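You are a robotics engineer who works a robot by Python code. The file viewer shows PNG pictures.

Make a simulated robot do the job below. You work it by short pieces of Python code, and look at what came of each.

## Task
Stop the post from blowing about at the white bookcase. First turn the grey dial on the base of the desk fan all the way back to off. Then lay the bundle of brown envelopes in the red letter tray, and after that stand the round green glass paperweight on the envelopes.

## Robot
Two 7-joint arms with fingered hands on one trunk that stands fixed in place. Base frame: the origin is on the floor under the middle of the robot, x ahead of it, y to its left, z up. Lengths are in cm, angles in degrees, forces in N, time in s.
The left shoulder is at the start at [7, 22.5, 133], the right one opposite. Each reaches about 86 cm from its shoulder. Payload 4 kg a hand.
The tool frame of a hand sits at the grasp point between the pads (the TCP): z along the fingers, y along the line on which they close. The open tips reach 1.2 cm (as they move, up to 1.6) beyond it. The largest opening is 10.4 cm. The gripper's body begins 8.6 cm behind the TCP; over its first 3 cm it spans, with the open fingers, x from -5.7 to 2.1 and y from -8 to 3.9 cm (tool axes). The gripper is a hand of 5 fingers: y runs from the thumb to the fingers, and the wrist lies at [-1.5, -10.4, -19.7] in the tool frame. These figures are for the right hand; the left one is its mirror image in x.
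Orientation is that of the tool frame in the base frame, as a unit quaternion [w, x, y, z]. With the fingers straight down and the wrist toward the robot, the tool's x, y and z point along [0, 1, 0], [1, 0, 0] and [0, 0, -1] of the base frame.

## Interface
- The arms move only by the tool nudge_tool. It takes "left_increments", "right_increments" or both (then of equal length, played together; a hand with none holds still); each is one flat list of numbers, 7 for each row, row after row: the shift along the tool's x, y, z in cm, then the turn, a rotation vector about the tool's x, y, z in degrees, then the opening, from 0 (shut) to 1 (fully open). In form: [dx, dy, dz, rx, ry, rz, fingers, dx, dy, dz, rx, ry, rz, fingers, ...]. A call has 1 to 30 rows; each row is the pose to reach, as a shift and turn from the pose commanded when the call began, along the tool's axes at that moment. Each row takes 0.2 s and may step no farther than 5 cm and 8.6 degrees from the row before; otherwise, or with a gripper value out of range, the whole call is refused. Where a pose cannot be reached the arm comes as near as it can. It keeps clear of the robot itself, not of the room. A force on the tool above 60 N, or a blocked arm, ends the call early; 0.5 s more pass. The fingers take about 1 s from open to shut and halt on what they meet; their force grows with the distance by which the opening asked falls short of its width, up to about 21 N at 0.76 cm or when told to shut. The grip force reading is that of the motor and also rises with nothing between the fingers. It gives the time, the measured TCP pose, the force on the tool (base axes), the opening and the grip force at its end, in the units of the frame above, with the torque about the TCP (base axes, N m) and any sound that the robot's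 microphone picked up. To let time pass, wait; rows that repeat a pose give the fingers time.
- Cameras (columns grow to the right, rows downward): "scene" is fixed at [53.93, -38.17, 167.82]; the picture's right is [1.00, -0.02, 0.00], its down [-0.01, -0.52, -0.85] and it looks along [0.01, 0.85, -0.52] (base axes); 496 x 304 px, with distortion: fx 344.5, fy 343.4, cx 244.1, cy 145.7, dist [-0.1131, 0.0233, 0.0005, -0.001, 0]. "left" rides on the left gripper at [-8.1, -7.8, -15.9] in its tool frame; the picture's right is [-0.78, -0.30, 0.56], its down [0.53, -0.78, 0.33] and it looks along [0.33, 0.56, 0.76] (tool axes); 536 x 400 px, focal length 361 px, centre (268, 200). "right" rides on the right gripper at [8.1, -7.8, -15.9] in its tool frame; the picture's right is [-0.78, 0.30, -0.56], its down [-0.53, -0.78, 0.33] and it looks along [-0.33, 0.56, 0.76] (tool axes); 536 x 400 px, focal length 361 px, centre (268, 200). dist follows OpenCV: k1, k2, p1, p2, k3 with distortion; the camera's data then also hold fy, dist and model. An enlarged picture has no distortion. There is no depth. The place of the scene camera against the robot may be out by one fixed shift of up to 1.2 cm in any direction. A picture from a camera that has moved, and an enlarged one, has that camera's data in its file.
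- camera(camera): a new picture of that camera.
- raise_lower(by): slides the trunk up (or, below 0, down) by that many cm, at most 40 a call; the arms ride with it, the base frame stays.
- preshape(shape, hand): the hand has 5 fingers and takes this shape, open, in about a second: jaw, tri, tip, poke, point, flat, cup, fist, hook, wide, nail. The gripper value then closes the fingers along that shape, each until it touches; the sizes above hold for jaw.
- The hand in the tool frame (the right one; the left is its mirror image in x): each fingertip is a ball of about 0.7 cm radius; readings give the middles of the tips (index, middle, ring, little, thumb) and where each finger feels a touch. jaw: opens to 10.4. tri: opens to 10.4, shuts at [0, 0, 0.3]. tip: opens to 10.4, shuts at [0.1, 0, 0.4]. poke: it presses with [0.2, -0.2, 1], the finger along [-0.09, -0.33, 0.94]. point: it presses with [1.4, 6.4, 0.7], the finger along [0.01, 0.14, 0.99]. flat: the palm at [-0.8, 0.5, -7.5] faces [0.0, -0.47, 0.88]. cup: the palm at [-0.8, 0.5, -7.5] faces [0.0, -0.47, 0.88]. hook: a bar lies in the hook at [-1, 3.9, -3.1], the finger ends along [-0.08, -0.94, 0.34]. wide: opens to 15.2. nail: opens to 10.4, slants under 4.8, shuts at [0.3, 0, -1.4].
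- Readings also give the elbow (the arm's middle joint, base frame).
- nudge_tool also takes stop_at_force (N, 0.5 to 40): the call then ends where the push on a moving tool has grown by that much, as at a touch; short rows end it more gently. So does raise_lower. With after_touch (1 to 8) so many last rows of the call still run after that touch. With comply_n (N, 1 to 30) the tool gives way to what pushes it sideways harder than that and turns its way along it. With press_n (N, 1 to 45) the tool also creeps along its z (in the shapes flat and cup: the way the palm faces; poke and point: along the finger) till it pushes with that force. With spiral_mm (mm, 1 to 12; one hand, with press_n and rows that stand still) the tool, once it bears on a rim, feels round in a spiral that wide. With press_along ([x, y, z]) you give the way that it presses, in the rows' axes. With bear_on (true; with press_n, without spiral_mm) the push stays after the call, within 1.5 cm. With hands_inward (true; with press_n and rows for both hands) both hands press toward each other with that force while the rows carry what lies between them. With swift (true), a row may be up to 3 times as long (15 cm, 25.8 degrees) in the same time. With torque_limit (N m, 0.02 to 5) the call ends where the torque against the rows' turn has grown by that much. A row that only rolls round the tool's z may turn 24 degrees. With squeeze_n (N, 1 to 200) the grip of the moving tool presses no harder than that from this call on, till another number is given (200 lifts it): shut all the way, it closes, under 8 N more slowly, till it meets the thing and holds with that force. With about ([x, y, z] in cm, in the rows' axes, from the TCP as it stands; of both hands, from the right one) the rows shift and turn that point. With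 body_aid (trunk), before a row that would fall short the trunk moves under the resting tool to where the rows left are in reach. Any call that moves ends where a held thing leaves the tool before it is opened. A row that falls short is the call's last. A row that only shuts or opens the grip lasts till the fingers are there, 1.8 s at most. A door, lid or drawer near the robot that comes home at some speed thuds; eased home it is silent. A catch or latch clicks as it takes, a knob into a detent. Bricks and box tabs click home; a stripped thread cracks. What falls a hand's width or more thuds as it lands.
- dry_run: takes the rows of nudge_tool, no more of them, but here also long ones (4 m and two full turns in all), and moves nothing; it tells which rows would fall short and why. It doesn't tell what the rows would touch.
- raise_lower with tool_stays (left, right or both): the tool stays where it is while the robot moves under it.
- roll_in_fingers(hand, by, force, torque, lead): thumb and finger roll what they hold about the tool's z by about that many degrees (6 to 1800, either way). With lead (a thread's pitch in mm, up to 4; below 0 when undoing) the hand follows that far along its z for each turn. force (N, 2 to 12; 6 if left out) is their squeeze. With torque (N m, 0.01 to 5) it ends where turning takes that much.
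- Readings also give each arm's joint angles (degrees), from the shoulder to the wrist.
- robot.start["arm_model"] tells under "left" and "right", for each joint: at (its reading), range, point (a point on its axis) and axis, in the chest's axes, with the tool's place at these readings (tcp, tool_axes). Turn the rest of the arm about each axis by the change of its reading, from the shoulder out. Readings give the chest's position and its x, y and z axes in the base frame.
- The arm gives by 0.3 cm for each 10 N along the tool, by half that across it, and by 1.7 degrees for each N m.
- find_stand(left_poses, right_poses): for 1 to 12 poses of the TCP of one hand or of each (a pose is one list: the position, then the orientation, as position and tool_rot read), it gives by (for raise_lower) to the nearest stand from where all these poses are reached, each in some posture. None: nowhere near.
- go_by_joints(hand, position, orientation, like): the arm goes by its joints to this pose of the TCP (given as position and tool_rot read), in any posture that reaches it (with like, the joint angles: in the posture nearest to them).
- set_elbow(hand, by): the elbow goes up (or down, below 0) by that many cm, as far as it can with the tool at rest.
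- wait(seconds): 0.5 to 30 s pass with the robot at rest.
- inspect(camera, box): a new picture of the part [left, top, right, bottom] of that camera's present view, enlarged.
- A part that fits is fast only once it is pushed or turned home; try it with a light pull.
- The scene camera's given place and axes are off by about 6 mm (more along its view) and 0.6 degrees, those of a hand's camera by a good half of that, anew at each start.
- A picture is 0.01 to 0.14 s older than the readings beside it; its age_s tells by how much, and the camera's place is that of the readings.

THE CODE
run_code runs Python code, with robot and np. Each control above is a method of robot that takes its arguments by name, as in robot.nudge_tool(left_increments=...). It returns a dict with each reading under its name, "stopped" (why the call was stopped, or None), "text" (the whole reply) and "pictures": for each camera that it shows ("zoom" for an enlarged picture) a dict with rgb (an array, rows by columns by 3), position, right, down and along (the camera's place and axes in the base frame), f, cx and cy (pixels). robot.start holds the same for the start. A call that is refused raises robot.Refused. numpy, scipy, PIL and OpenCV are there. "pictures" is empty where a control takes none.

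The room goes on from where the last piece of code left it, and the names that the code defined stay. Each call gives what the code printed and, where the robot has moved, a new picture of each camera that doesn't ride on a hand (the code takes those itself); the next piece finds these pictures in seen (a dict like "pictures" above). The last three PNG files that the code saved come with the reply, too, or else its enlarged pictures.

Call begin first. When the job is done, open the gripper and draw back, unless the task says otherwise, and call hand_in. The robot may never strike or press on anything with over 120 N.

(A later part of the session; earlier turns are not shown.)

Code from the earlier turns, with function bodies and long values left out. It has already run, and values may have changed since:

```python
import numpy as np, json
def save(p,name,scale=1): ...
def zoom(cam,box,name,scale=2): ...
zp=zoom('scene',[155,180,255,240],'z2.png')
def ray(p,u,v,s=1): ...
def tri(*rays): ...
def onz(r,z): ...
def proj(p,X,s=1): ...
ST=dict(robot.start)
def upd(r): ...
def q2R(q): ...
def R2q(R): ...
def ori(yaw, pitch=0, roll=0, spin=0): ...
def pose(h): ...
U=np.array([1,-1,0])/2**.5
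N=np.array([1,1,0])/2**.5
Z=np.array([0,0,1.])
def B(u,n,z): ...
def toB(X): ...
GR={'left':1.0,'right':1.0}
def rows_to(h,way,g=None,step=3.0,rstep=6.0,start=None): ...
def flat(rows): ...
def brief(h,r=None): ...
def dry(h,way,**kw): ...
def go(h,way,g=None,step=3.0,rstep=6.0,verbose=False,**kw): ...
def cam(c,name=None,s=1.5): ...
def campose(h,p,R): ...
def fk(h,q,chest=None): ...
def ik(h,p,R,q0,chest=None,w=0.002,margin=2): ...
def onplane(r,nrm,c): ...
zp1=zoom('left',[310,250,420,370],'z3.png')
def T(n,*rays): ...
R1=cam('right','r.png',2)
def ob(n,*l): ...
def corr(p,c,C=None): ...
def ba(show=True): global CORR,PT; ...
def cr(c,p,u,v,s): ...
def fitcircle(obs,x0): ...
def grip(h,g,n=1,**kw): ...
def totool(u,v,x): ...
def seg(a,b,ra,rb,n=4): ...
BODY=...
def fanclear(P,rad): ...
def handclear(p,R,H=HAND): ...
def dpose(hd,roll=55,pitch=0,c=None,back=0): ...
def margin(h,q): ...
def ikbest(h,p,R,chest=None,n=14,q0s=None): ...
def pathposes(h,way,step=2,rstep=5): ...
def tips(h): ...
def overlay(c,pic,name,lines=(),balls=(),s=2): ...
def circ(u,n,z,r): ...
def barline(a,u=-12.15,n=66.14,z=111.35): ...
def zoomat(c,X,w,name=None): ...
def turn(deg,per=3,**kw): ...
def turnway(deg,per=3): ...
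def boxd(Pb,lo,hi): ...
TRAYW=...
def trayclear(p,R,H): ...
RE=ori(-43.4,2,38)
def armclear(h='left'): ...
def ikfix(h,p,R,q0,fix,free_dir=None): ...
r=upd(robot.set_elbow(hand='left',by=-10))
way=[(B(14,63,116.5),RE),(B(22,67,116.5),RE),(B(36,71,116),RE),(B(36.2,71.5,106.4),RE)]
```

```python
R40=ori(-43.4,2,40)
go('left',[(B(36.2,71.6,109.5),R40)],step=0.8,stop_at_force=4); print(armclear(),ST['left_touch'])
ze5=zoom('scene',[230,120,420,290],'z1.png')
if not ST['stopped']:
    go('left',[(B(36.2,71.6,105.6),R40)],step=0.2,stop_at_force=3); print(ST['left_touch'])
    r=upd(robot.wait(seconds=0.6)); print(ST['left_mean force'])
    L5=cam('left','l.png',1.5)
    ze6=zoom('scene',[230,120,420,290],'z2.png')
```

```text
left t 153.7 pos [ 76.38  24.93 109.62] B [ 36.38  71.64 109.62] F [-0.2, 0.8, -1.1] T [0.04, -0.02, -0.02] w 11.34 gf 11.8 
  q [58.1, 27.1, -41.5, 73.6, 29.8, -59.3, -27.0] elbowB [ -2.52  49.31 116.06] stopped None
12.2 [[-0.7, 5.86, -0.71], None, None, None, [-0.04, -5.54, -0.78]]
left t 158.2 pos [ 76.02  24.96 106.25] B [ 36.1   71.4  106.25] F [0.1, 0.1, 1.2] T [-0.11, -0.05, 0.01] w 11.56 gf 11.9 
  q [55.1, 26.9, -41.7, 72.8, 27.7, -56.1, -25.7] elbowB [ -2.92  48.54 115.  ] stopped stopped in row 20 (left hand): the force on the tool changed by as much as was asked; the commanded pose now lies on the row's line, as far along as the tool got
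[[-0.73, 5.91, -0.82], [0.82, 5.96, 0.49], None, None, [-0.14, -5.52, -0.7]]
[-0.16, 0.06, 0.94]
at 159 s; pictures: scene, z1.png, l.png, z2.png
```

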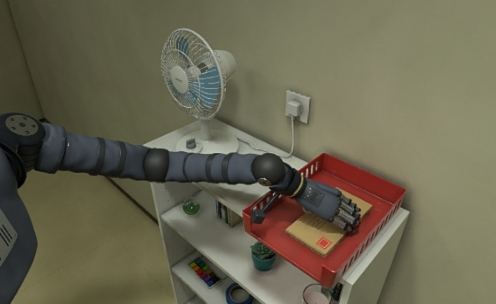

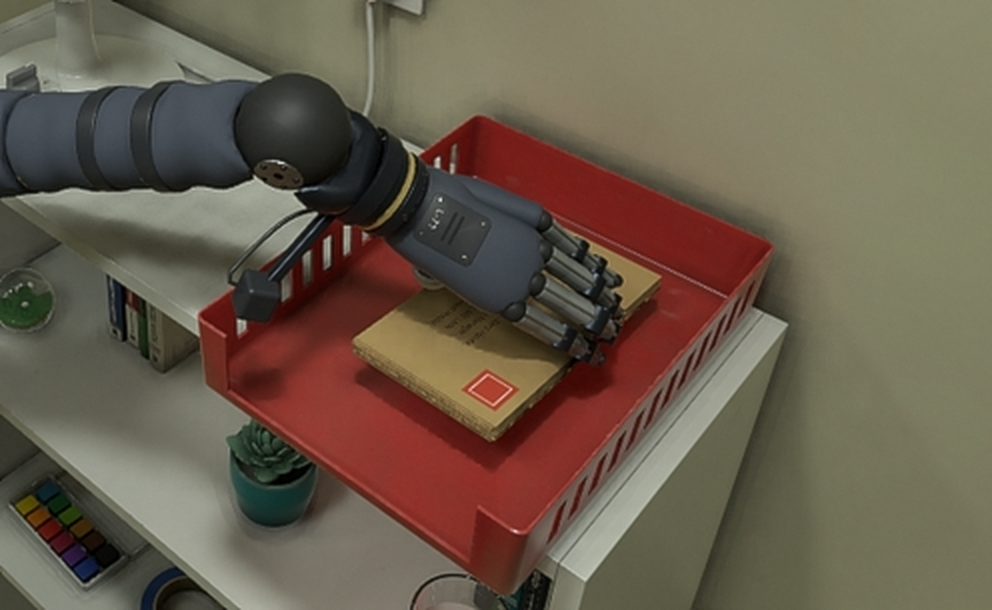

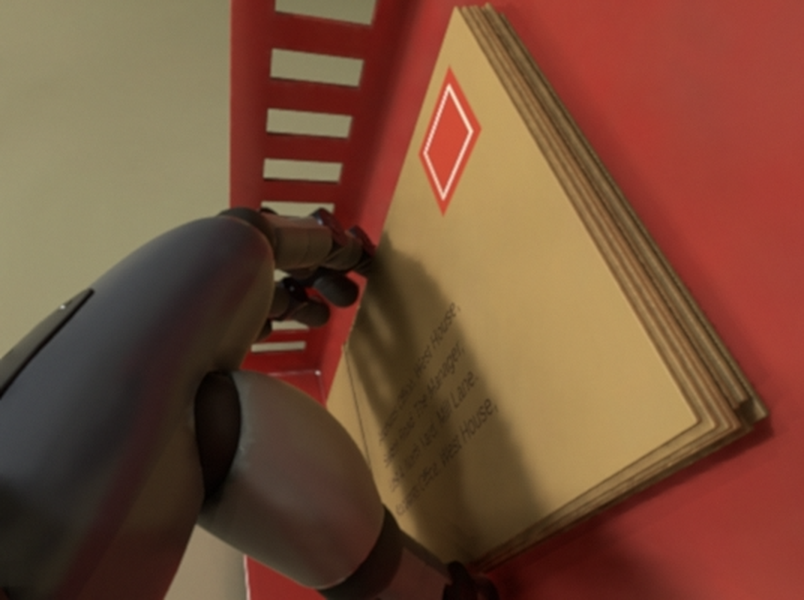

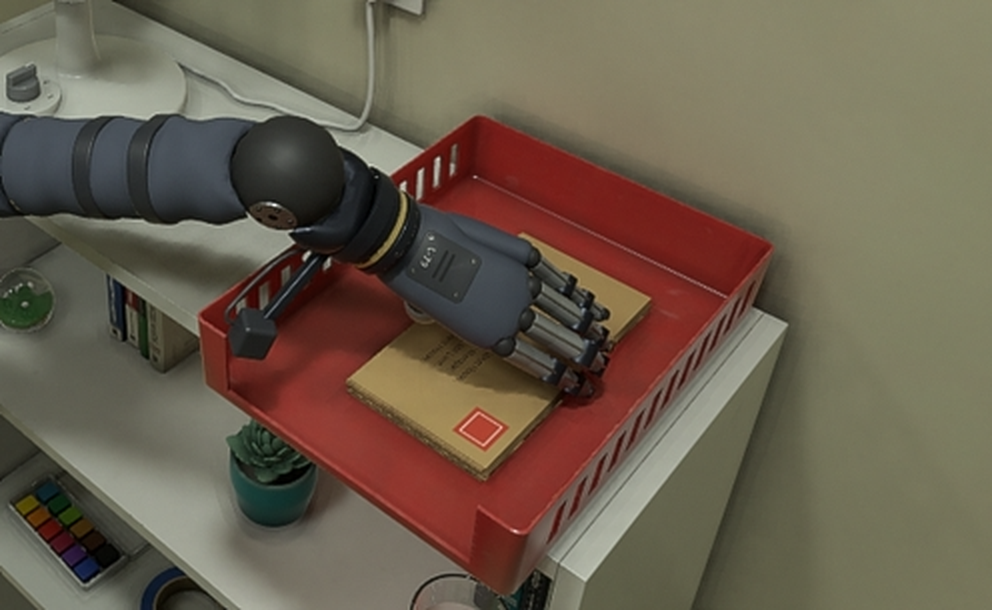

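```python
grip('left',0.87,3); brief('left'); print(ST['left_touch'])
p,R=pose('left')
go('left',[(p+Z*3,R),(p+B(0,-2,11),R)],step=1.2,stop_at_force=6); print(armclear())
L6=cam('left','l.png',2)
go('left',[(B(22,60,121),R)],step=2); print(armclear())
ze6=zoom('scene',[230,140,420,300],'z2.png')
L7=cam('left','l2.png',2)
```

```text
left t 160.4 pos [ 76.05  24.96 106.22] B [ 36.13  71.42 106.22] F [-0.2, 1.1, 0.5] T [-0.02, 0.0, 0.01] w 13.23 gf 0.0 
  q [55.2, 26.9, -41.8, 72.7, 27.8, -56.2, -25.9] elbowB [ -2.69  48.74 114.74] stopped None
[[-0.7, 5.95, -0.75], [0.79, 6.06, 0.51], None, None, [-0.05, -5.58, -0.73]]
left t 165.3 pos [ 74.75  23.37 117.42] B [ 36.33  69.38 117.42] F [1.0, 1.0, 0.2] T [0.01, -0.01, 0.01] w 13.25 gf 0.1 
  q [64.2, 27.0, -39.9, 79.3, 31.5, -70.6, -25.7] elbowB [ -1.22  50.31 119.21] stopped None
11.0
left t 167.7 pos [ 58.04  27.04 121.2 ] B [ 21.92  60.16 121.2 ] F [0.5, -0.2, 0.3] T [0.0, 0.05, -0.02] w 13.25 gf 0.1 
  q [52.7, 46.1, -30.1, 119.5, 40.1, -88.8, -13.9] elbowB [-13.19  51.17 117.93] stopped None
9.0
at 168 s; pictures: scene, l.png, z2.png, l2.png
```

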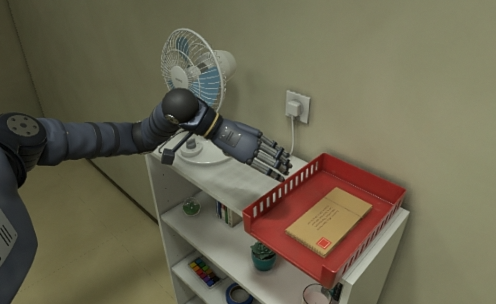

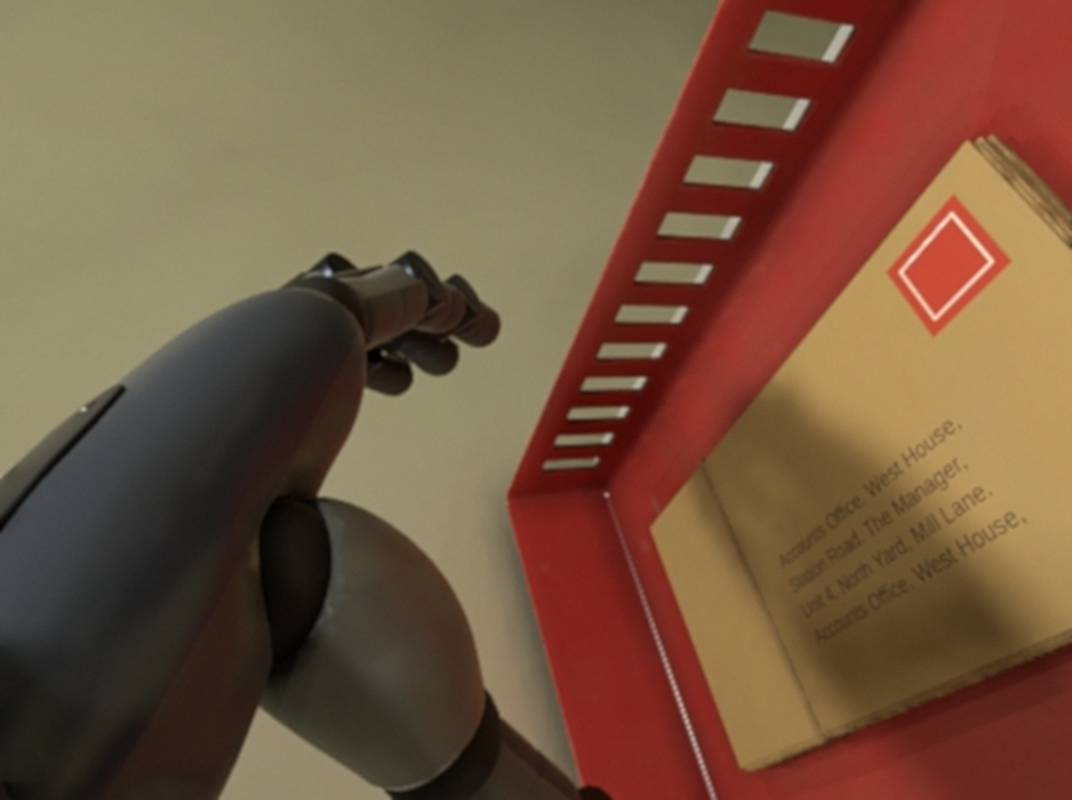

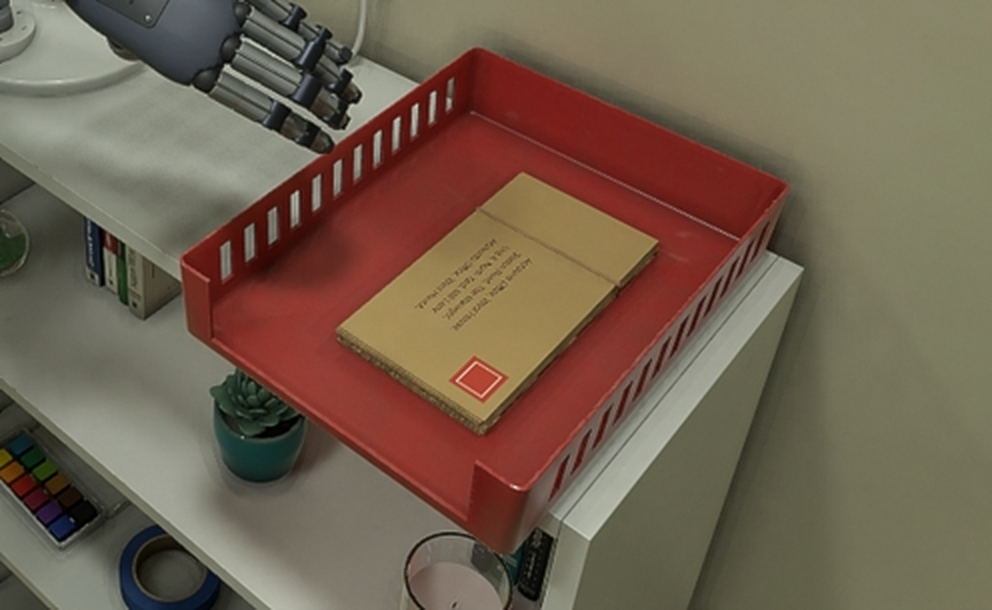

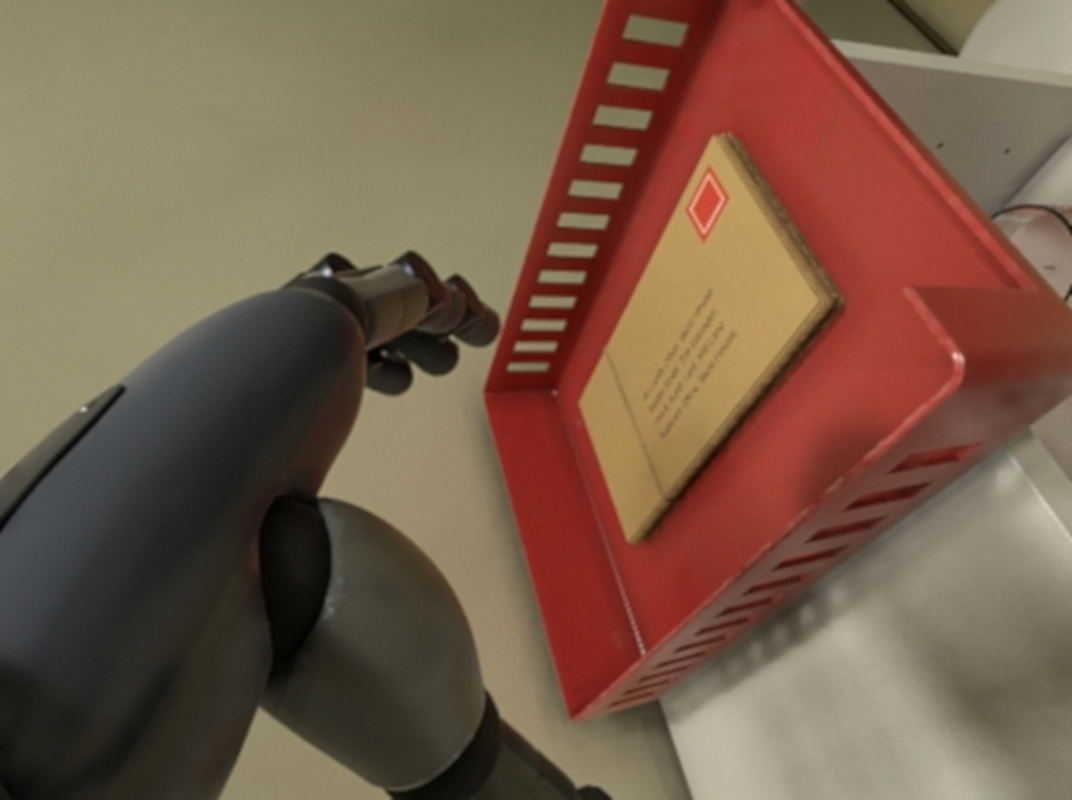

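```python
E=[T(n,cr('S',ze6,*a,2),cr('L',L7,*b,2)) for n,a,b in [('FR',(481,421),(713,137)),('FL',(336,332),(827,300)),('BL',(523,172),(628,541)),('BR',(659,240),(579,402))]]
EC=np.mean(E,0); print('centre',toB(EC))
upd(robot.preshape(shape='tri',hand='left')); GR['left']=1.0
RP=ori(55,15)
way=[(B(18,50,120),ori(-20,5,25)),(B(12,44,112),ori(15,10,5)),(B(2,44,98),ori(40,15)),(B(-15,50,84),RP),(B(-21.3,69.6,75),RP)]
q=ST['left_joint angles']
for a in way:
    q,e=ik('left',*a,q); print(q,round(e,2),toB(fk('left',q)[2][3]),toB(fk('left',q)[2][5]))
dry('left',way,step=5,rstep=8.5)
```

```text
FR B [ 41.69  60.54 106.53] base [ 72.28  13.33 106.53] err [0.19 0.19]
FL B [ 30.65  60.44 106.16] base [ 64.41  21.06 106.16] err [0.19 0.19]
BL B [ 30.95  82.84 106.5 ] base [ 80.46  36.69 106.5 ] err [0.09 0.09]
BR B [ 42.02  82.8  106.53] base [ 88.26  28.84 106.53] err [0.06 0.06]
centre [ 36.33  71.65 106.43]
[  56.31   42.71  -35.38  134.77   38.71 -113.     24.51] 0.0 [-10.86  51.36 118.43] [ 10.06  38.6  137.52]
[  74.31   53.45  -73.26  142.     45.91 -113.     89.25] 3.49 [-14.4   53.24 125.78] [  9.66  34.29 130.94]
[   3.1    51.41  -51.7   142.    -22.52 -113.     93.6 ] 3.08 [-26.84  40.03 109.26] [  2.11  29.03 111.73]
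[-15.9   77.6  -56.42 123.67 -19.13 -84.62 140.5 ] 0.0 [-34.47  42.37 122.29] [-13.83  34.78 100.35]
[ -1.98  69.01 -53.88  76.51 -15.74 -43.93 135.94] 0.0 [-31.87  42.66 117.61] [-20.13  54.38  91.35]
23 rows: left hand would fall short: row 7, 8, 9, 10, 11, 12, 13, 14, 15, 16, 17, 18, 19, 20, 21, 22, 23 (row 7: joint 4, 6 at its end (1 is at the shoulder); short by 1.1 cm and 3.0 degrees; another posture of the arm reaches the last pose; with body_aid the robot looks for a place from which the rows are in reach)
left fingertips at the last pose, as now bent (base frame): [[38.0, 68.2, 75.8], [36.9, 69.6, 75.9], [30.9, 64.1, 79.6], [29.8, 64.5, 80.0], [30.9, 59.4, 73.1]]
at 169 s; pictures: scene
```

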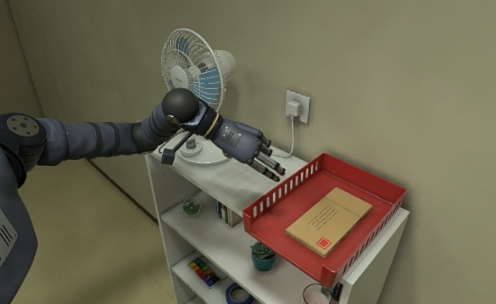

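```python
BOX=[((-30.3,58.7,103),(50.6,90,105)),((-30.3,58.7,0),(-28.4,90,105)),((48.6,58.7,0),(50.6,90,105)),((-30,59.4,70.3),(50,90,72.2)),((-11.5,71,72),(0,90,92)),((-30,86,0),(50,90,105)),((22.2,54,104.9),(47.8,88.2,105.5)),((14,61,72),(27,72,86))]+TRAYW
TRIF=seg((-.5,-5,-5.2),(0,-5.9,.2),1.3,.8)
for x in (-.9,.9): TRIF+=seg((x,2.9,-8.1),(x,5.8,-4.2),1.1,1.05,3)+seg((x,5.8,-4.2),(x,5.9,.3),1.05,.75,3)
for x,y,zz in [(2.6,-.3,-3.8),(4,-.3,-4.4)]: TRIF+=seg((x,2.8,-8.2),(x,y,zz),1.1,1.05)
HT=np.array(BODY+TRIF)
def worldclear(P,rad):
    Pb=np.c_[P@U,P@N,P[:,2]]; d=[(boxd(Pb,*w)-rad).min() for w in BOX]; i=int(np.argmin(d))
    return round(min(d[i],fanclear(P,rad)[0]),1),(i if d[i]<fanclear(P,rad)[0] else -1)
def hclear(p,R,H=None):
    H=HT if H is None else H; return worldclear(p+H[:,:3]@R.T,H[:,3])
def aclear(q=None,h='left'):
    pts=fk(h,ST[h+'_joint angles'] if q is None else q)[2]
    return worldclear(np.vstack([np.linspace(pts[3],pts[5],12),np.linspace(pts[1],pts[3],6)]),np.r_[np.linspace(5.8,4.8,12),np.full(6,6.)])
def plan(way,h='left',step=4):
    q=ST[h+'_joint angles']; o=[]
    for a in pathposes(h,way,step=step,rstep=8):
        q,e=ik(h,*a,q); o.append((hclear(*a),aclear(q),round(e,1)))
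    print('hand',min(x[0] for x in o),'arm',min(x[1] for x in o),'ik err',max(x[2] for x in o),'q end',q)
way=[(B(15,51,119),ori(-42,3,22)),(B(9,48,100),ori(-35,5,10)),(B(3,48,85),ori(-5,10,0)),(B(-14,49,80),ori(50,25))]
plan(way); d=dry('left',way,step=4,rstep=8)
```

```text
hand (np.float64(3.7), 8) arm (np.float64(9.0), 0) ik err 0.0 q end [-33.56 -21.    37.03 112.31 -21.46 -13.4   29.73]
22 rows: every row is in reach
left fingertips at the last pose, as now bent (base frame): [[28.7, 47.9, 81.8], [27.7, 49.4, 82.0], [21.0, 44.0, 84.3], [19.8, 44.5, 84.5], [21.3, 40.2, 77.2]]
at 169 s; pictures: scene
```

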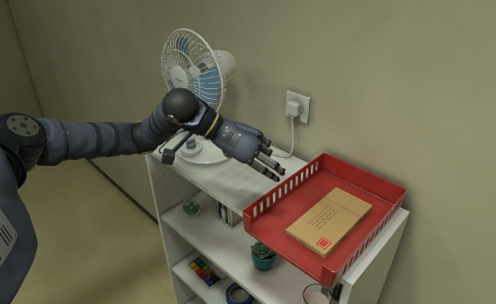

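```python
for w in way:
    go('left',[w],step=2.5,rstep=6,g=0.8); print(hclear(*pose('left')),aclear())
    if ST['stopped'] or np.linalg.norm(pose('left')[0]-w[0])>1: break
L8=cam('left','l.png',2)
PW=B(-21.35,69.65,74.7)
zp2=zoomat('L',PW,150,'z1.png')
```

```text
left t 170.2 pos [ 46.81  25.37 118.87] B [ 15.16  51.04 118.87] F [0.1, -0.9, -0.7] T [0.0, 0.01, 0.01] w 8.7 gf 11.6 
  q [41.1, 53.8, -15.6, 134.1, 60.6, -94.7, 1.1] elbowB [-18.96  49.74 117.28] stopped None
(np.float64(7.0), 8) (np.float64(9.2), 0)
left t 172.5 pos [40.3  27.76 99.99] B [ 8.87 48.13 99.99] F [-0.7, -0.1, -1.1] T [0.01, 0.0, -0.03] w 8.35 gf 0.2 
  q [-16.3, 56.0, 3.3, 136.5, 46.0, -61.2, -0.2] elbowB [-32.59  37.94 112.61] stopped None
(np.float64(6.6), 0) (np.float64(15.3), 0)
left t 174.4 pos [36.11 31.65 85.04] B [ 3.15 47.91 85.04] F [0.1, -0.2, 0.2] T [0.0, 0.01, -0.01] w 8.35 gf 0.0 
  q [-35.3, 29.0, 7.0, 122.4, 22.4, -39.9, 7.6] elbowB [-33.14  21.75 106.26] stopped None
(np.float64(10.2), 0) (np.float64(13.7), 0)
left t 178.1 pos [24.67 44.46 79.84] B [-13.99  48.88  79.84] F [0.1, -0.7, 0.2] T [-0.01, -0.01, -0.01] w 8.35 gf 0.0 
  q [-48.1, 29.1, -4.0, 111.9, -55.7, -56.9, 108.6] elbowB [-36.61  17.59 110.15] stopped None
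(np.float64(10.3), 3) (np.float64(24.6), 0)
at 178 s; pictures: scene, l.png, z1.png
```

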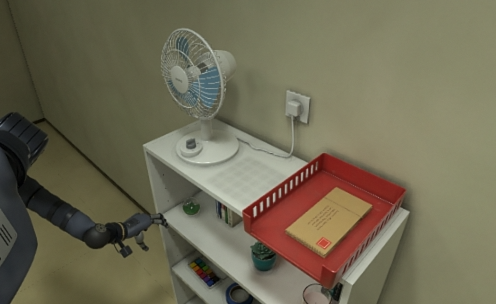

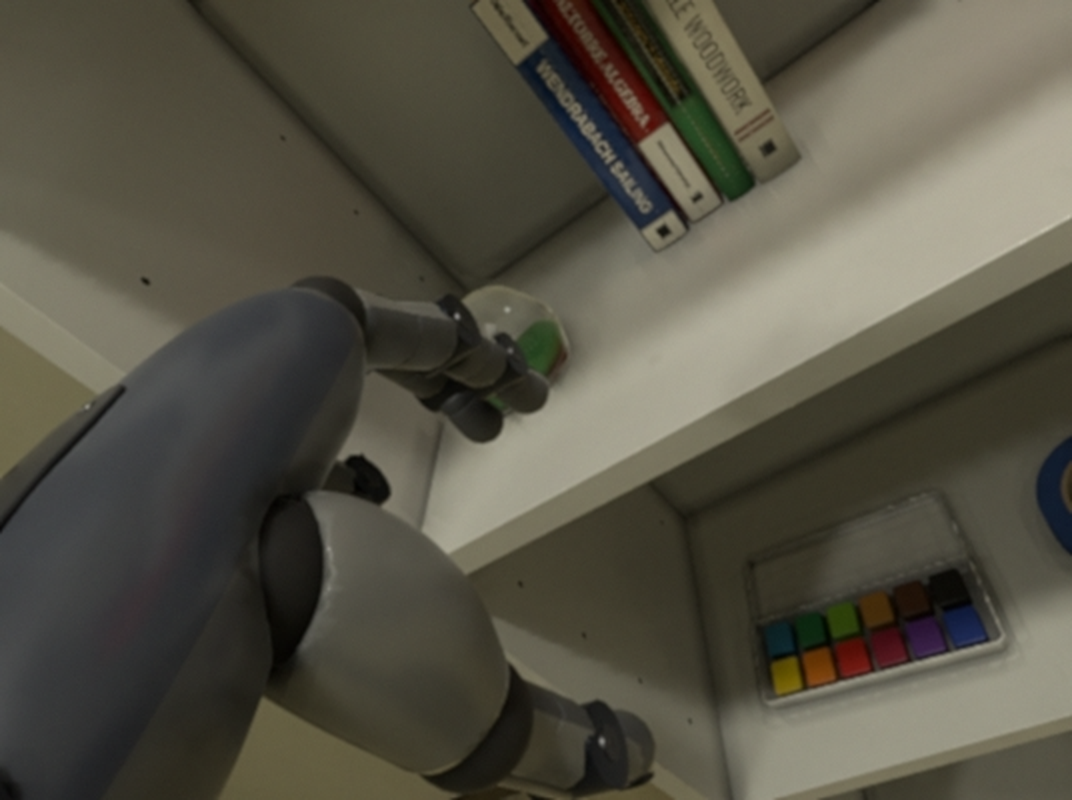

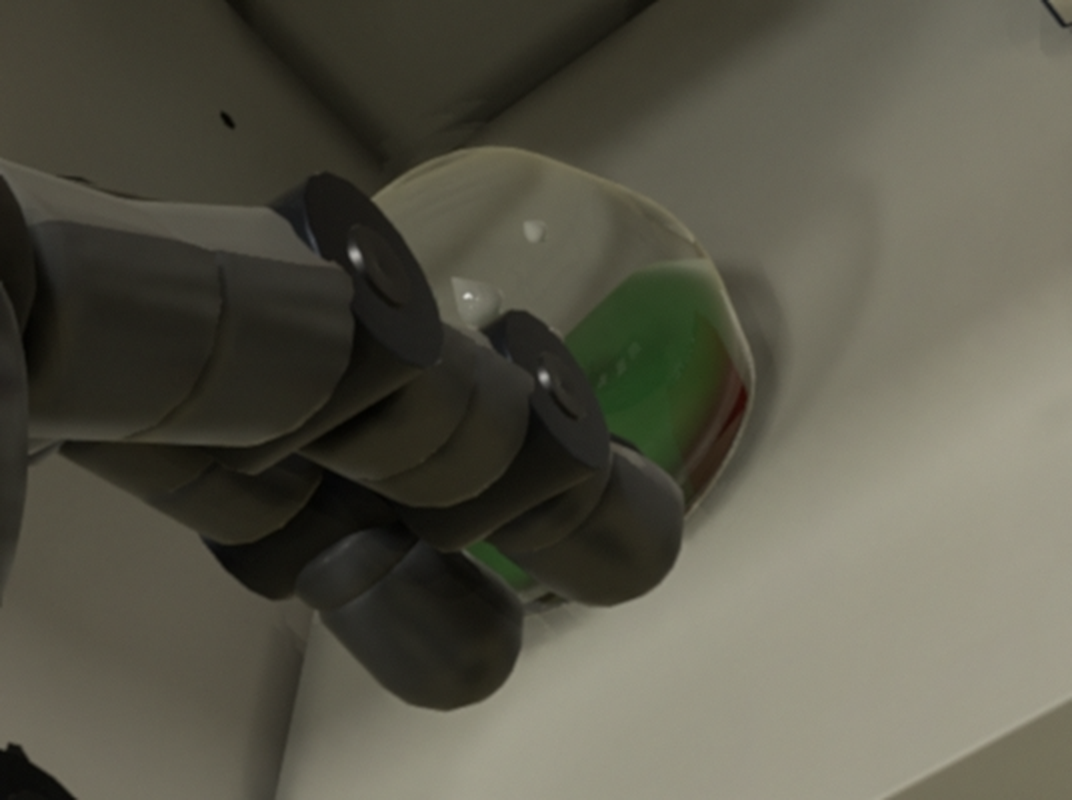

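```python
w=(B(-22,48,72),ori(58,30))
print(proj(campose('left',*w),PW)); plan([w]); d=dry('left',[w])
if 'every row' in d['text']:
    go('left',[w],step=2)
    L9=cam('left','l.png',2)
    zp2=zoomat('L',PW,130,'z1.png')
```

```text
[302.64  75.76]
hand (np.float64(5.8), 3) arm (np.float64(26.1), 1) ik err 0.0 q end [-43.72  24.6   -5.81  88.57 -71.71 -56.49 132.49]
4 rows: every row is in reach
left fingertips at the last pose, as now bent (base frame): [[21.5, 52.9, 74.1], [20.1, 53.9, 74.2], [14.5, 48.1, 76.5], [13.3, 48.4, 77.0], [16.2, 46.3, 69.3]]
left t 179.8 pos [18.36 49.56 71.91] B [-22.06  48.03  71.91] F [0.1, -0.3, 0.1] T [-0.01, 0.01, 0.0] w 8.35 gf 0.0 
  q [-44.1, 23.8, -4.9, 88.6, -73.1, -55.5, 132.8] elbowB [-34.16  16.19 107.85] stopped None
at 180 s; pictures: scene, l.png, z1.png
```

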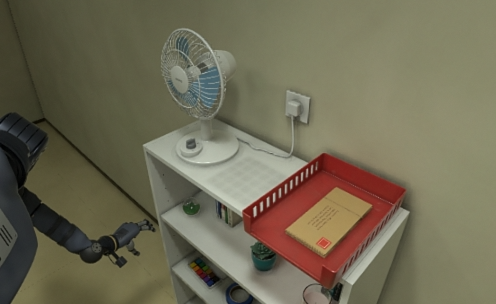

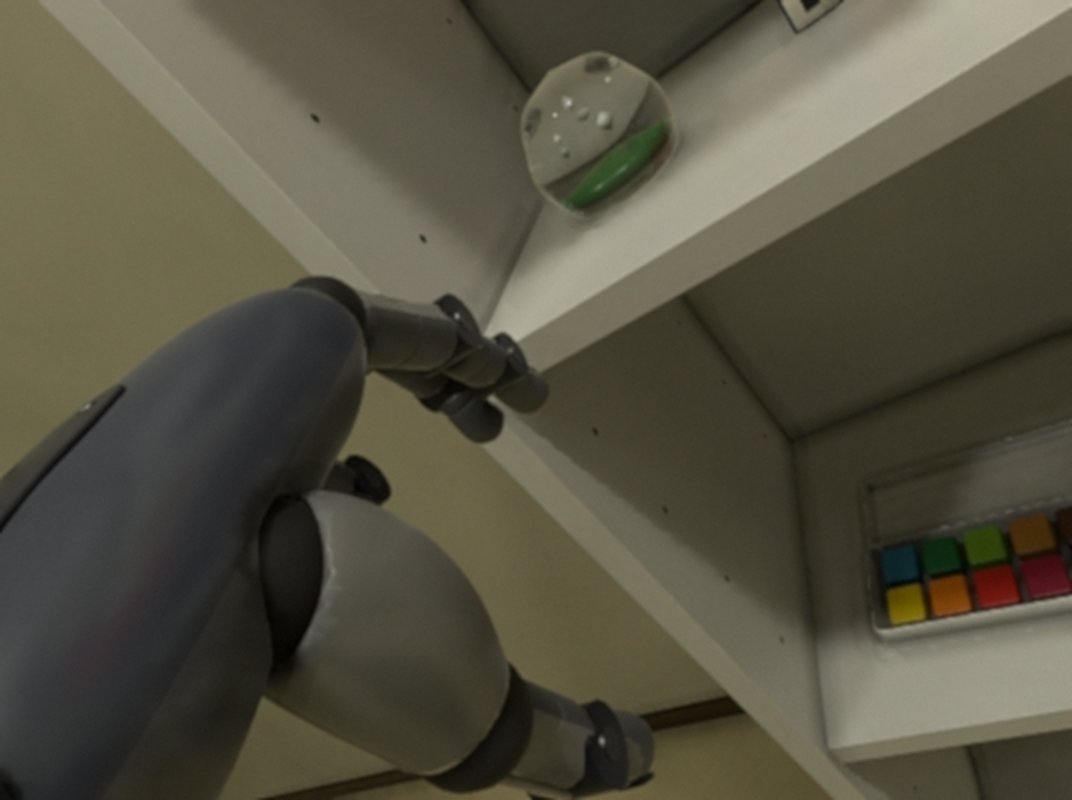

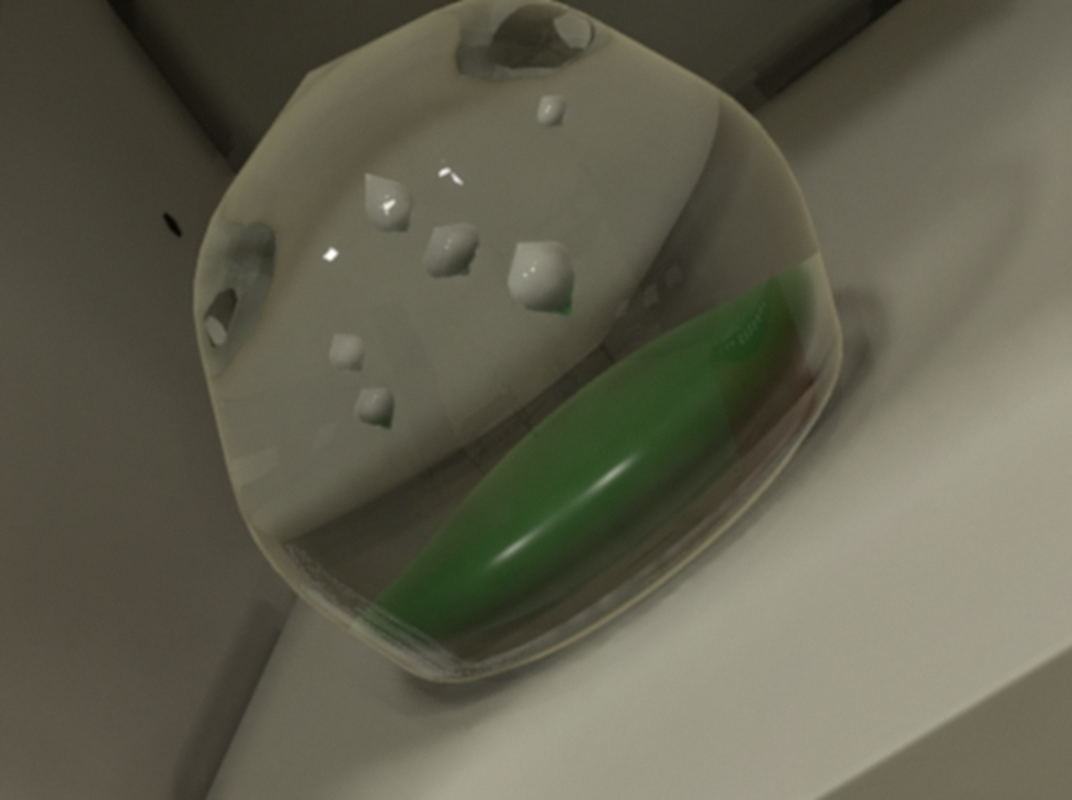

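```python
o=corr(zp2,'L')['position']; print(toB(o))
T('pw',cr('L',L9,600,135,2),cr('L',zp1,535,286,2),cr('S',zp,366,268,2),cr('R',R1,212,368,2))
nrm=PW-o; nrm[2]=0; nrm/=np.linalg.norm(nrm); side=np.cross(nrm,Z)
for uv in [(440,681),(350,625),(280,570),(240,505),(210,380),(194,290),(215,215),(308,75),(460,3),(570,5),(720,95),(790,165),(820,260),(842,350)]:
    X=onplane(cr('L',zp2,*uv,2),nrm,PW@nrm); print(uv,round((X-PW)@side,2),round(X[2],2))
T('shelf corner',cr('L',L9,487,336,2),cr('L',zp1,640,735,2),cr('S',zp,61,358,2))
T('book corner',cr('L',L8,657,251,2),cr('L',L9,797,32,2))
for uv in [(520,348),(1060,8)]: print(toB(onplane(cr('L',L9,*uv,2),N,59.5)))
```

```text
[-10.94  35.53  81.64]
pw B [-20.97  69.23  75.29] base [34.12 63.78 75.29] err [0.24 0.33 0.19 0.18]
(440, 681) -2.68 72.78
(350, 625) -3.11 73.99
(280, 570) -3.35 75.01
(240, 505) -3.25 75.89
(210, 380) -2.65 77.18
(194, 290) -2.18 78.05
(215, 215) -1.5 78.51
(308, 75) 0.19 78.98
(460, 3) 1.92 78.5
(570, 5) 2.84 77.74
(720, 95) 3.61 75.97
(790, 165) 3.81 74.89
(820, 260) 3.52 73.85
(842, 350) 3.18 72.88
shelf corner B [-27.41  59.25  73.28] base [22.52 61.28 73.28] err [0.87 0.78 0.32]
book corner B [-11.97  73.82  73.04] base [43.74 60.67 73.04] err [0.02 0.02]
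[-25.74  59.5   72.26]
[-5.96 59.5  72.7 ]
at 180 s; pictures: none, as the robot has not moved
```

```python
PW=B(-21.1,69.55,75.0)
BOX[3]=((-30,59.4,70.3),(50,90,72.6)); BOX[4]=((-12.2,73.5,72),(0,90,92))
def pwclear(p,R,H=HT):
    P=p+H[:,:3]@R.T; return round((np.linalg.norm(P-(PW+Z*.2),axis=1)-H[:,3]-3.65).min(),1)
RA=ori(55,25,6); RG=ori(55,10,6)
wayA=[(B(-20,51,80.5),RA),(B(-20.5,62,80.5),RA),(B(-21.1,69.0,79.6),RA)]
G=PW-Z*0.2-0.35*RG[:,2]
wayB=[(B(-21.1,69.4,77.5),ori(55,16,6)),(G,RG)]
plan(wayA+wayB,step=1.5); print(min(pwclear(*a) for a in pathposes('left',wayA+wayB,step=1)))
print([hclear(*a) for a in wayA+wayB])
d=dry('left',wayA+wayB,step=2)
if 'every row' in d['text']:
    go('left',wayA[:1],step=2,g=1.0); print(aclear())
    go('left',wayA[1:],step=1.2,stop_at_force=4); print(hclear(*pose('left')),aclear())
    L10=cam('left'); overlay('L',L10,'l.png',[circ(*toB(PW),3.55),circ(*toB(PW)[:2],72.6,2.9)],[(PW+Z*.25,3.6)]+[(t,.7) for t in tips('left')[[0,1,4]]])
    zp3=zoom('scene',[140,175,240,240],'z1.png')
```

```text
hand (np.float64(0.5), 3) arm (np.float64(4.7), 0) ik err 0.0 q end [-19.98  49.17  -4.31  77.47  -6.08 -43.67  85.08]
-0.1
[(np.float64(6.3), 1), (np.float64(3.4), 1), (np.float64(2.8), 1), (np.float64(2.3), 3), (np.float64(0.5), 3)]
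19 rows: every row is in reach
left fingertips at the last pose, as now bent (base frame): [[37.7, 67.6, 75.6], [36.4, 68.7, 75.8], [31.8, 63.9, 80.9], [30.8, 64.3, 81.6], [31.5, 60.3, 74.1]]
left t 181.2 pos [21.82 50.07 80.69] B [-19.98  50.83  80.69] F [-1.1, 0.1, 0.1] T [-0.01, 0.02, -0.01] w 10.21 gf 0.0 
  q [-50.3, 30.0, 2.2, 112.1, -48.9, -61.1, 103.9] elbowB [-37.28  18.   111.07] stopped None
(np.float64(22.0), 0)
left t 188.9 pos [34.06 63.91 79.5 ] B [-21.11  69.28  79.5 ] F [-0.2, -0.1, -0.3] T [-0.01, -0.01, 0.01] w 10.21 gf 0.0 
  q [-27.2, 42.5, 3.8, 86.5, -30.7, -48.4, 96.4] elbowB [-33.33  29.9  108.46] stopped None
(np.float64(2.9), 1) (np.float64(7.2), 0)
at 189 s; pictures: scene, l.png, z1.png
```

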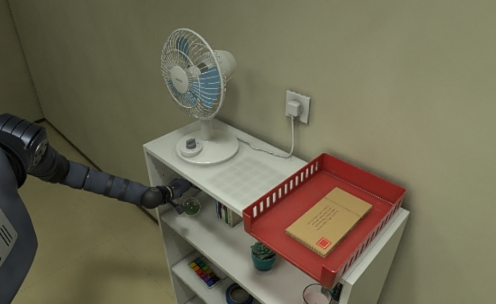

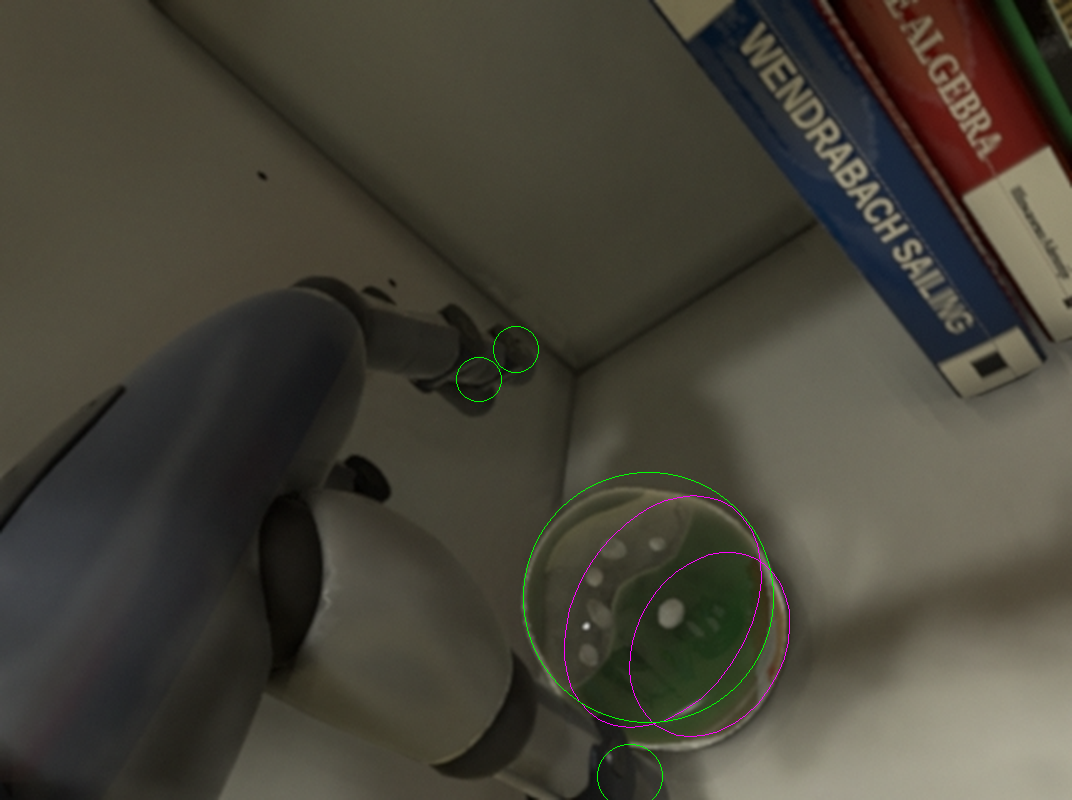

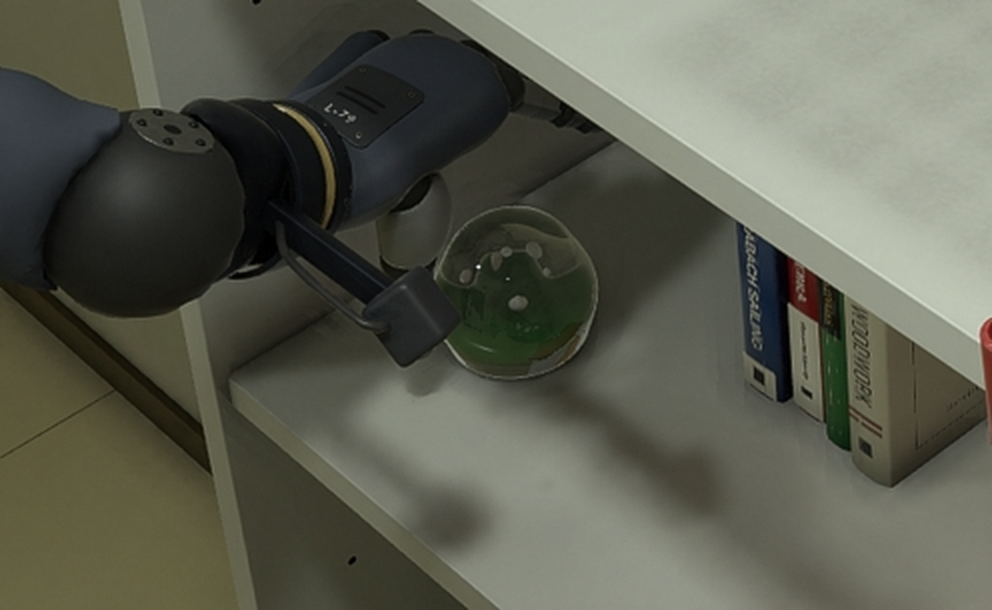

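```python
p,R=pose('left')
go('left',[(p+Z*1.5,R)],step=1)
upd(robot.preshape(shape='jaw',hand='left')); GR['left']=1.0
JF=seg((-.5,-5,-5.2),(0,-5.9,.2),1.3,.8)
for x in (-.7,1.1,2.8,4.4): JF+=seg((x,2.9,-8.1),(x,5.8,-4.2),1.1,1.05,3)+seg((x,5.8,-4.2),(x,5.9,.3 if x<4 else -1.9),1.05,.75,3)
HJ=np.array(BODY+JF); HT=HJ
RG=ori(55,9,4)
G=PW-Z*0.2-RG@np.array([0.25,0,0.35])
wayB=[(G+Z*2.8,ori(55,15,5)),(G,RG)]
print(min(pwclear(*a,HJ) for a in pathposes('left',wayB,step=.5)),[hclear(*a,HJ) for a in wayB])
go('left',wayB,step=0.6,rstep=3,stop_at_force=3); print(hclear(*pose('left')),aclear(),ST['left_touch'])
print(np.array([toB(t) for t in tips('left')]))
L10=cam('left'); overlay('L',L10,'l.png',[circ(*toB(PW),3.55)],[(t,.7) for t in tips('left')[[0,1,4]]])
zp3=zoom('scene',[140,175,240,240],'z1.png')
```

```text
left t 189.7 pos [33.96 64.02 81.15] B [-21.26  69.28  81.15] F [0.4, 0.3, -0.8] T [-0.02, -0.03, 0.03] w 10.21 gf 0.0 
  q [-29.3, 44.3, 4.7, 89.7, -28.3, -50.3, 95.7] elbowB [-33.91  30.3  109.51] stopped None
1.2 [(np.float64(1.8), 1), (np.float64(0.6), 3)]
left t 193.4 pos [34.44 64.   75.31] B [-20.9   69.61  75.31] F [-0.4, 0.4, 0.2] T [-0.01, 0.01, -0.02] w 10.38 gf 0.1 
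  q [-20.9, 49.0, -2.5, 77.5, -4.3, -41.5, 84.1] elbowB [-32.77  34.2  110.24] stopped None
(np.float64(0.8), 3) (np.float64(4.3), 0) [[-0.7, 5.95, -0.75], [0.79, 6.06, 0.51], None, None, [-0.05, -5.58, -0.73]]
[[-21.41  75.49  75.97]
 [-22.92  75.26  75.98]
 [-24.72  74.91  76.41]
 [-25.94  73.94  78.36]
 [-19.91  63.81  74.17]]
at 193 s; pictures: scene, l.png, z1.png
```

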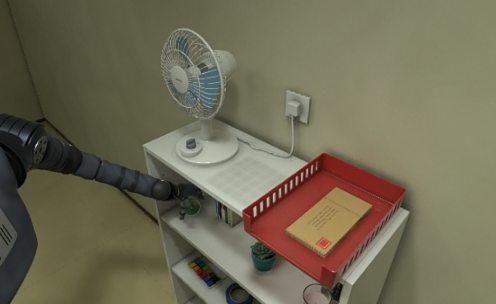

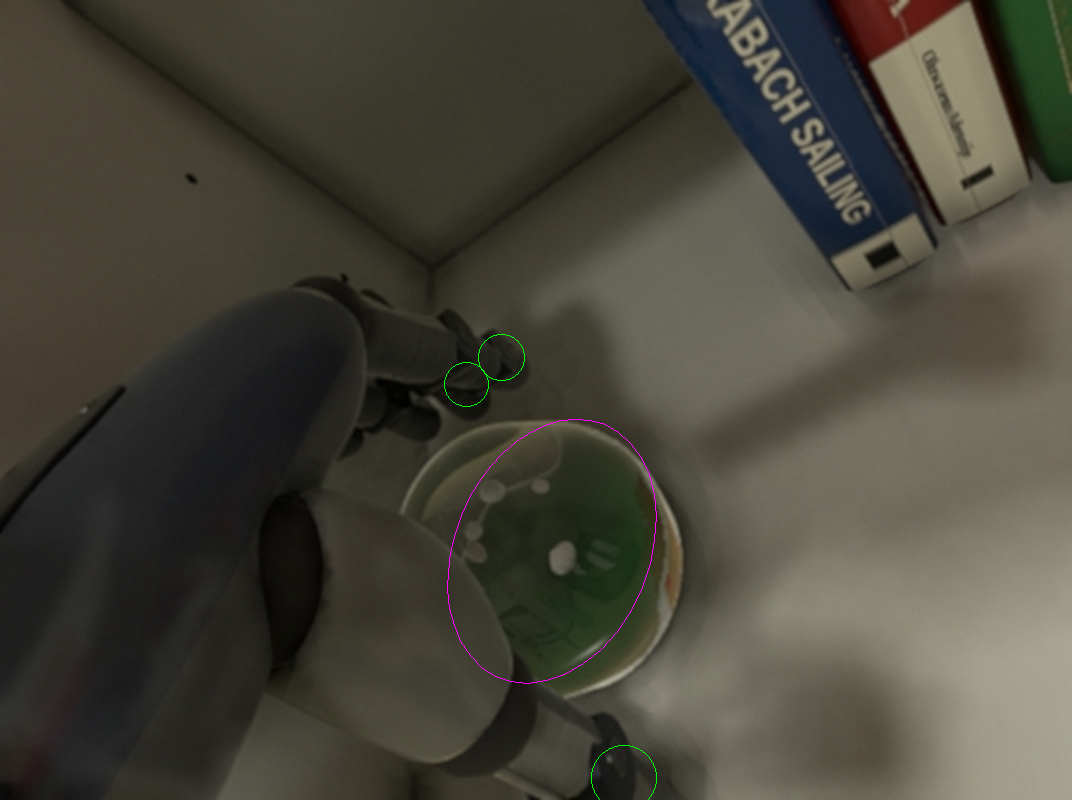

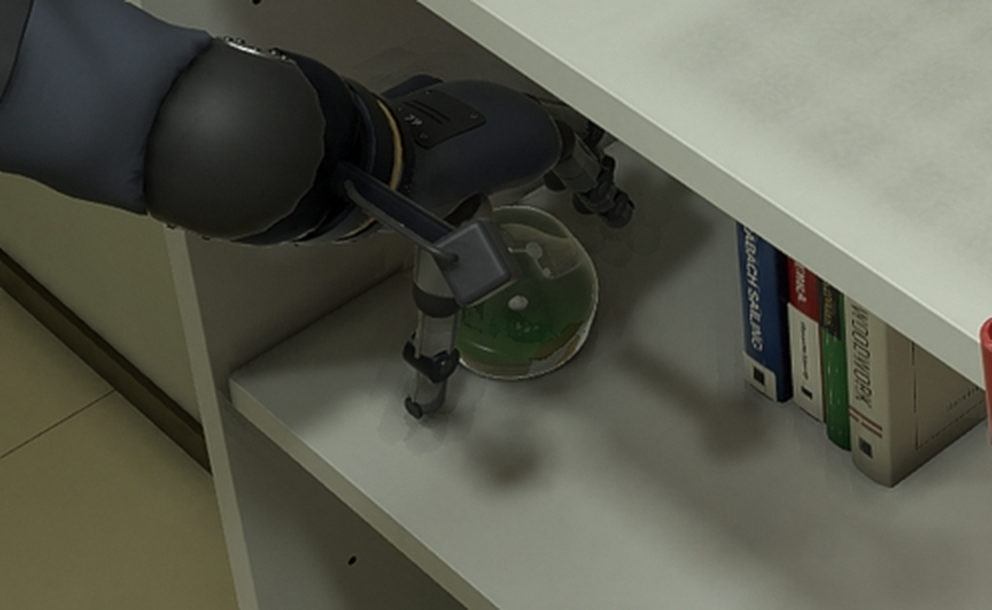

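```python
def upd(r):
    ST['left_touch']=None
    for k,v in r.items():
        if k not in('pictures','text'): ST[k]=v
    return r
p,R=pose('left')
go('left',[(p+B(0,-0.05,-0.42),R)],step=0.2,stop_at_force=3)
r=grip('left',0.55,2,squeeze_n=6); brief('left'); print(ST['left_touch'],ST.get('left_mean force'))
r=grip('left',0.5,3,squeeze_n=20); brief('left'); print(ST['left_touch'],ST.get('left_mean force'))
print(np.array([toB(t) for t in tips('left')]))
L10=cam('left','l.png',2)
zp3=zoom('scene',[140,175,240,240],'z1.png')
```

```text
left t 194.3 pos [34.4  64.01 74.73] B [-20.94  69.59  74.73] F [-0.2, 0.5, 0.4] T [-0.01, 0.03, -0.03] w 10.38 gf 0.1 
  q [-20.3, 48.3, -2.8, 76.6, -5.0, -41.0, 84.1] elbowB [-32.56  34.45 109.9 ] stopped None
left t 195.7 pos [34.4  64.01 74.75] B [-20.94  69.59  74.75] F [1.6, 1.4, 1.1] T [-0.05, 0.04, -0.01] w 6.07 gf 5.9 
  q [-20.3, 48.4, -2.8, 76.6, -4.8, -41.0, 84.0] elbowB [-32.56  34.45 109.9 ] stopped None
[[-0.53, 3.36, -0.02], [1.01, 3.34, 0.25], None, None, [0.01, -3.48, 0.34]] [-0.08, -0.03, 1.02]
left t 196.8 pos [34.39 64.01 74.72] B [-20.94  69.58  74.72] F [-0.6, 0.5, 0.0] T [-0.14, 0.06, 0.02] w 5.65 gf 13.9 
  q [-20.3, 48.4, -2.9, 76.6, -4.6, -41.0, 83.9] elbowB [-32.24  34.05 109.64] stopped None
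[[-0.49, 3.33, -0.11], [0.94, 3.36, 0.11], [2.49, 2.63, -0.1], None, [0.01, -3.29, 0.34]] [-0.13, 0.07, 0.53]
[[-20.98  73.24  74.9 ]
 [-22.69  73.    74.97]
 [-24.18  71.94  75.4 ]
 [-25.52  71.69  76.73]
 [-20.33  65.97  73.87]]
at 197 s; pictures: scene, l.png, z1.png
```

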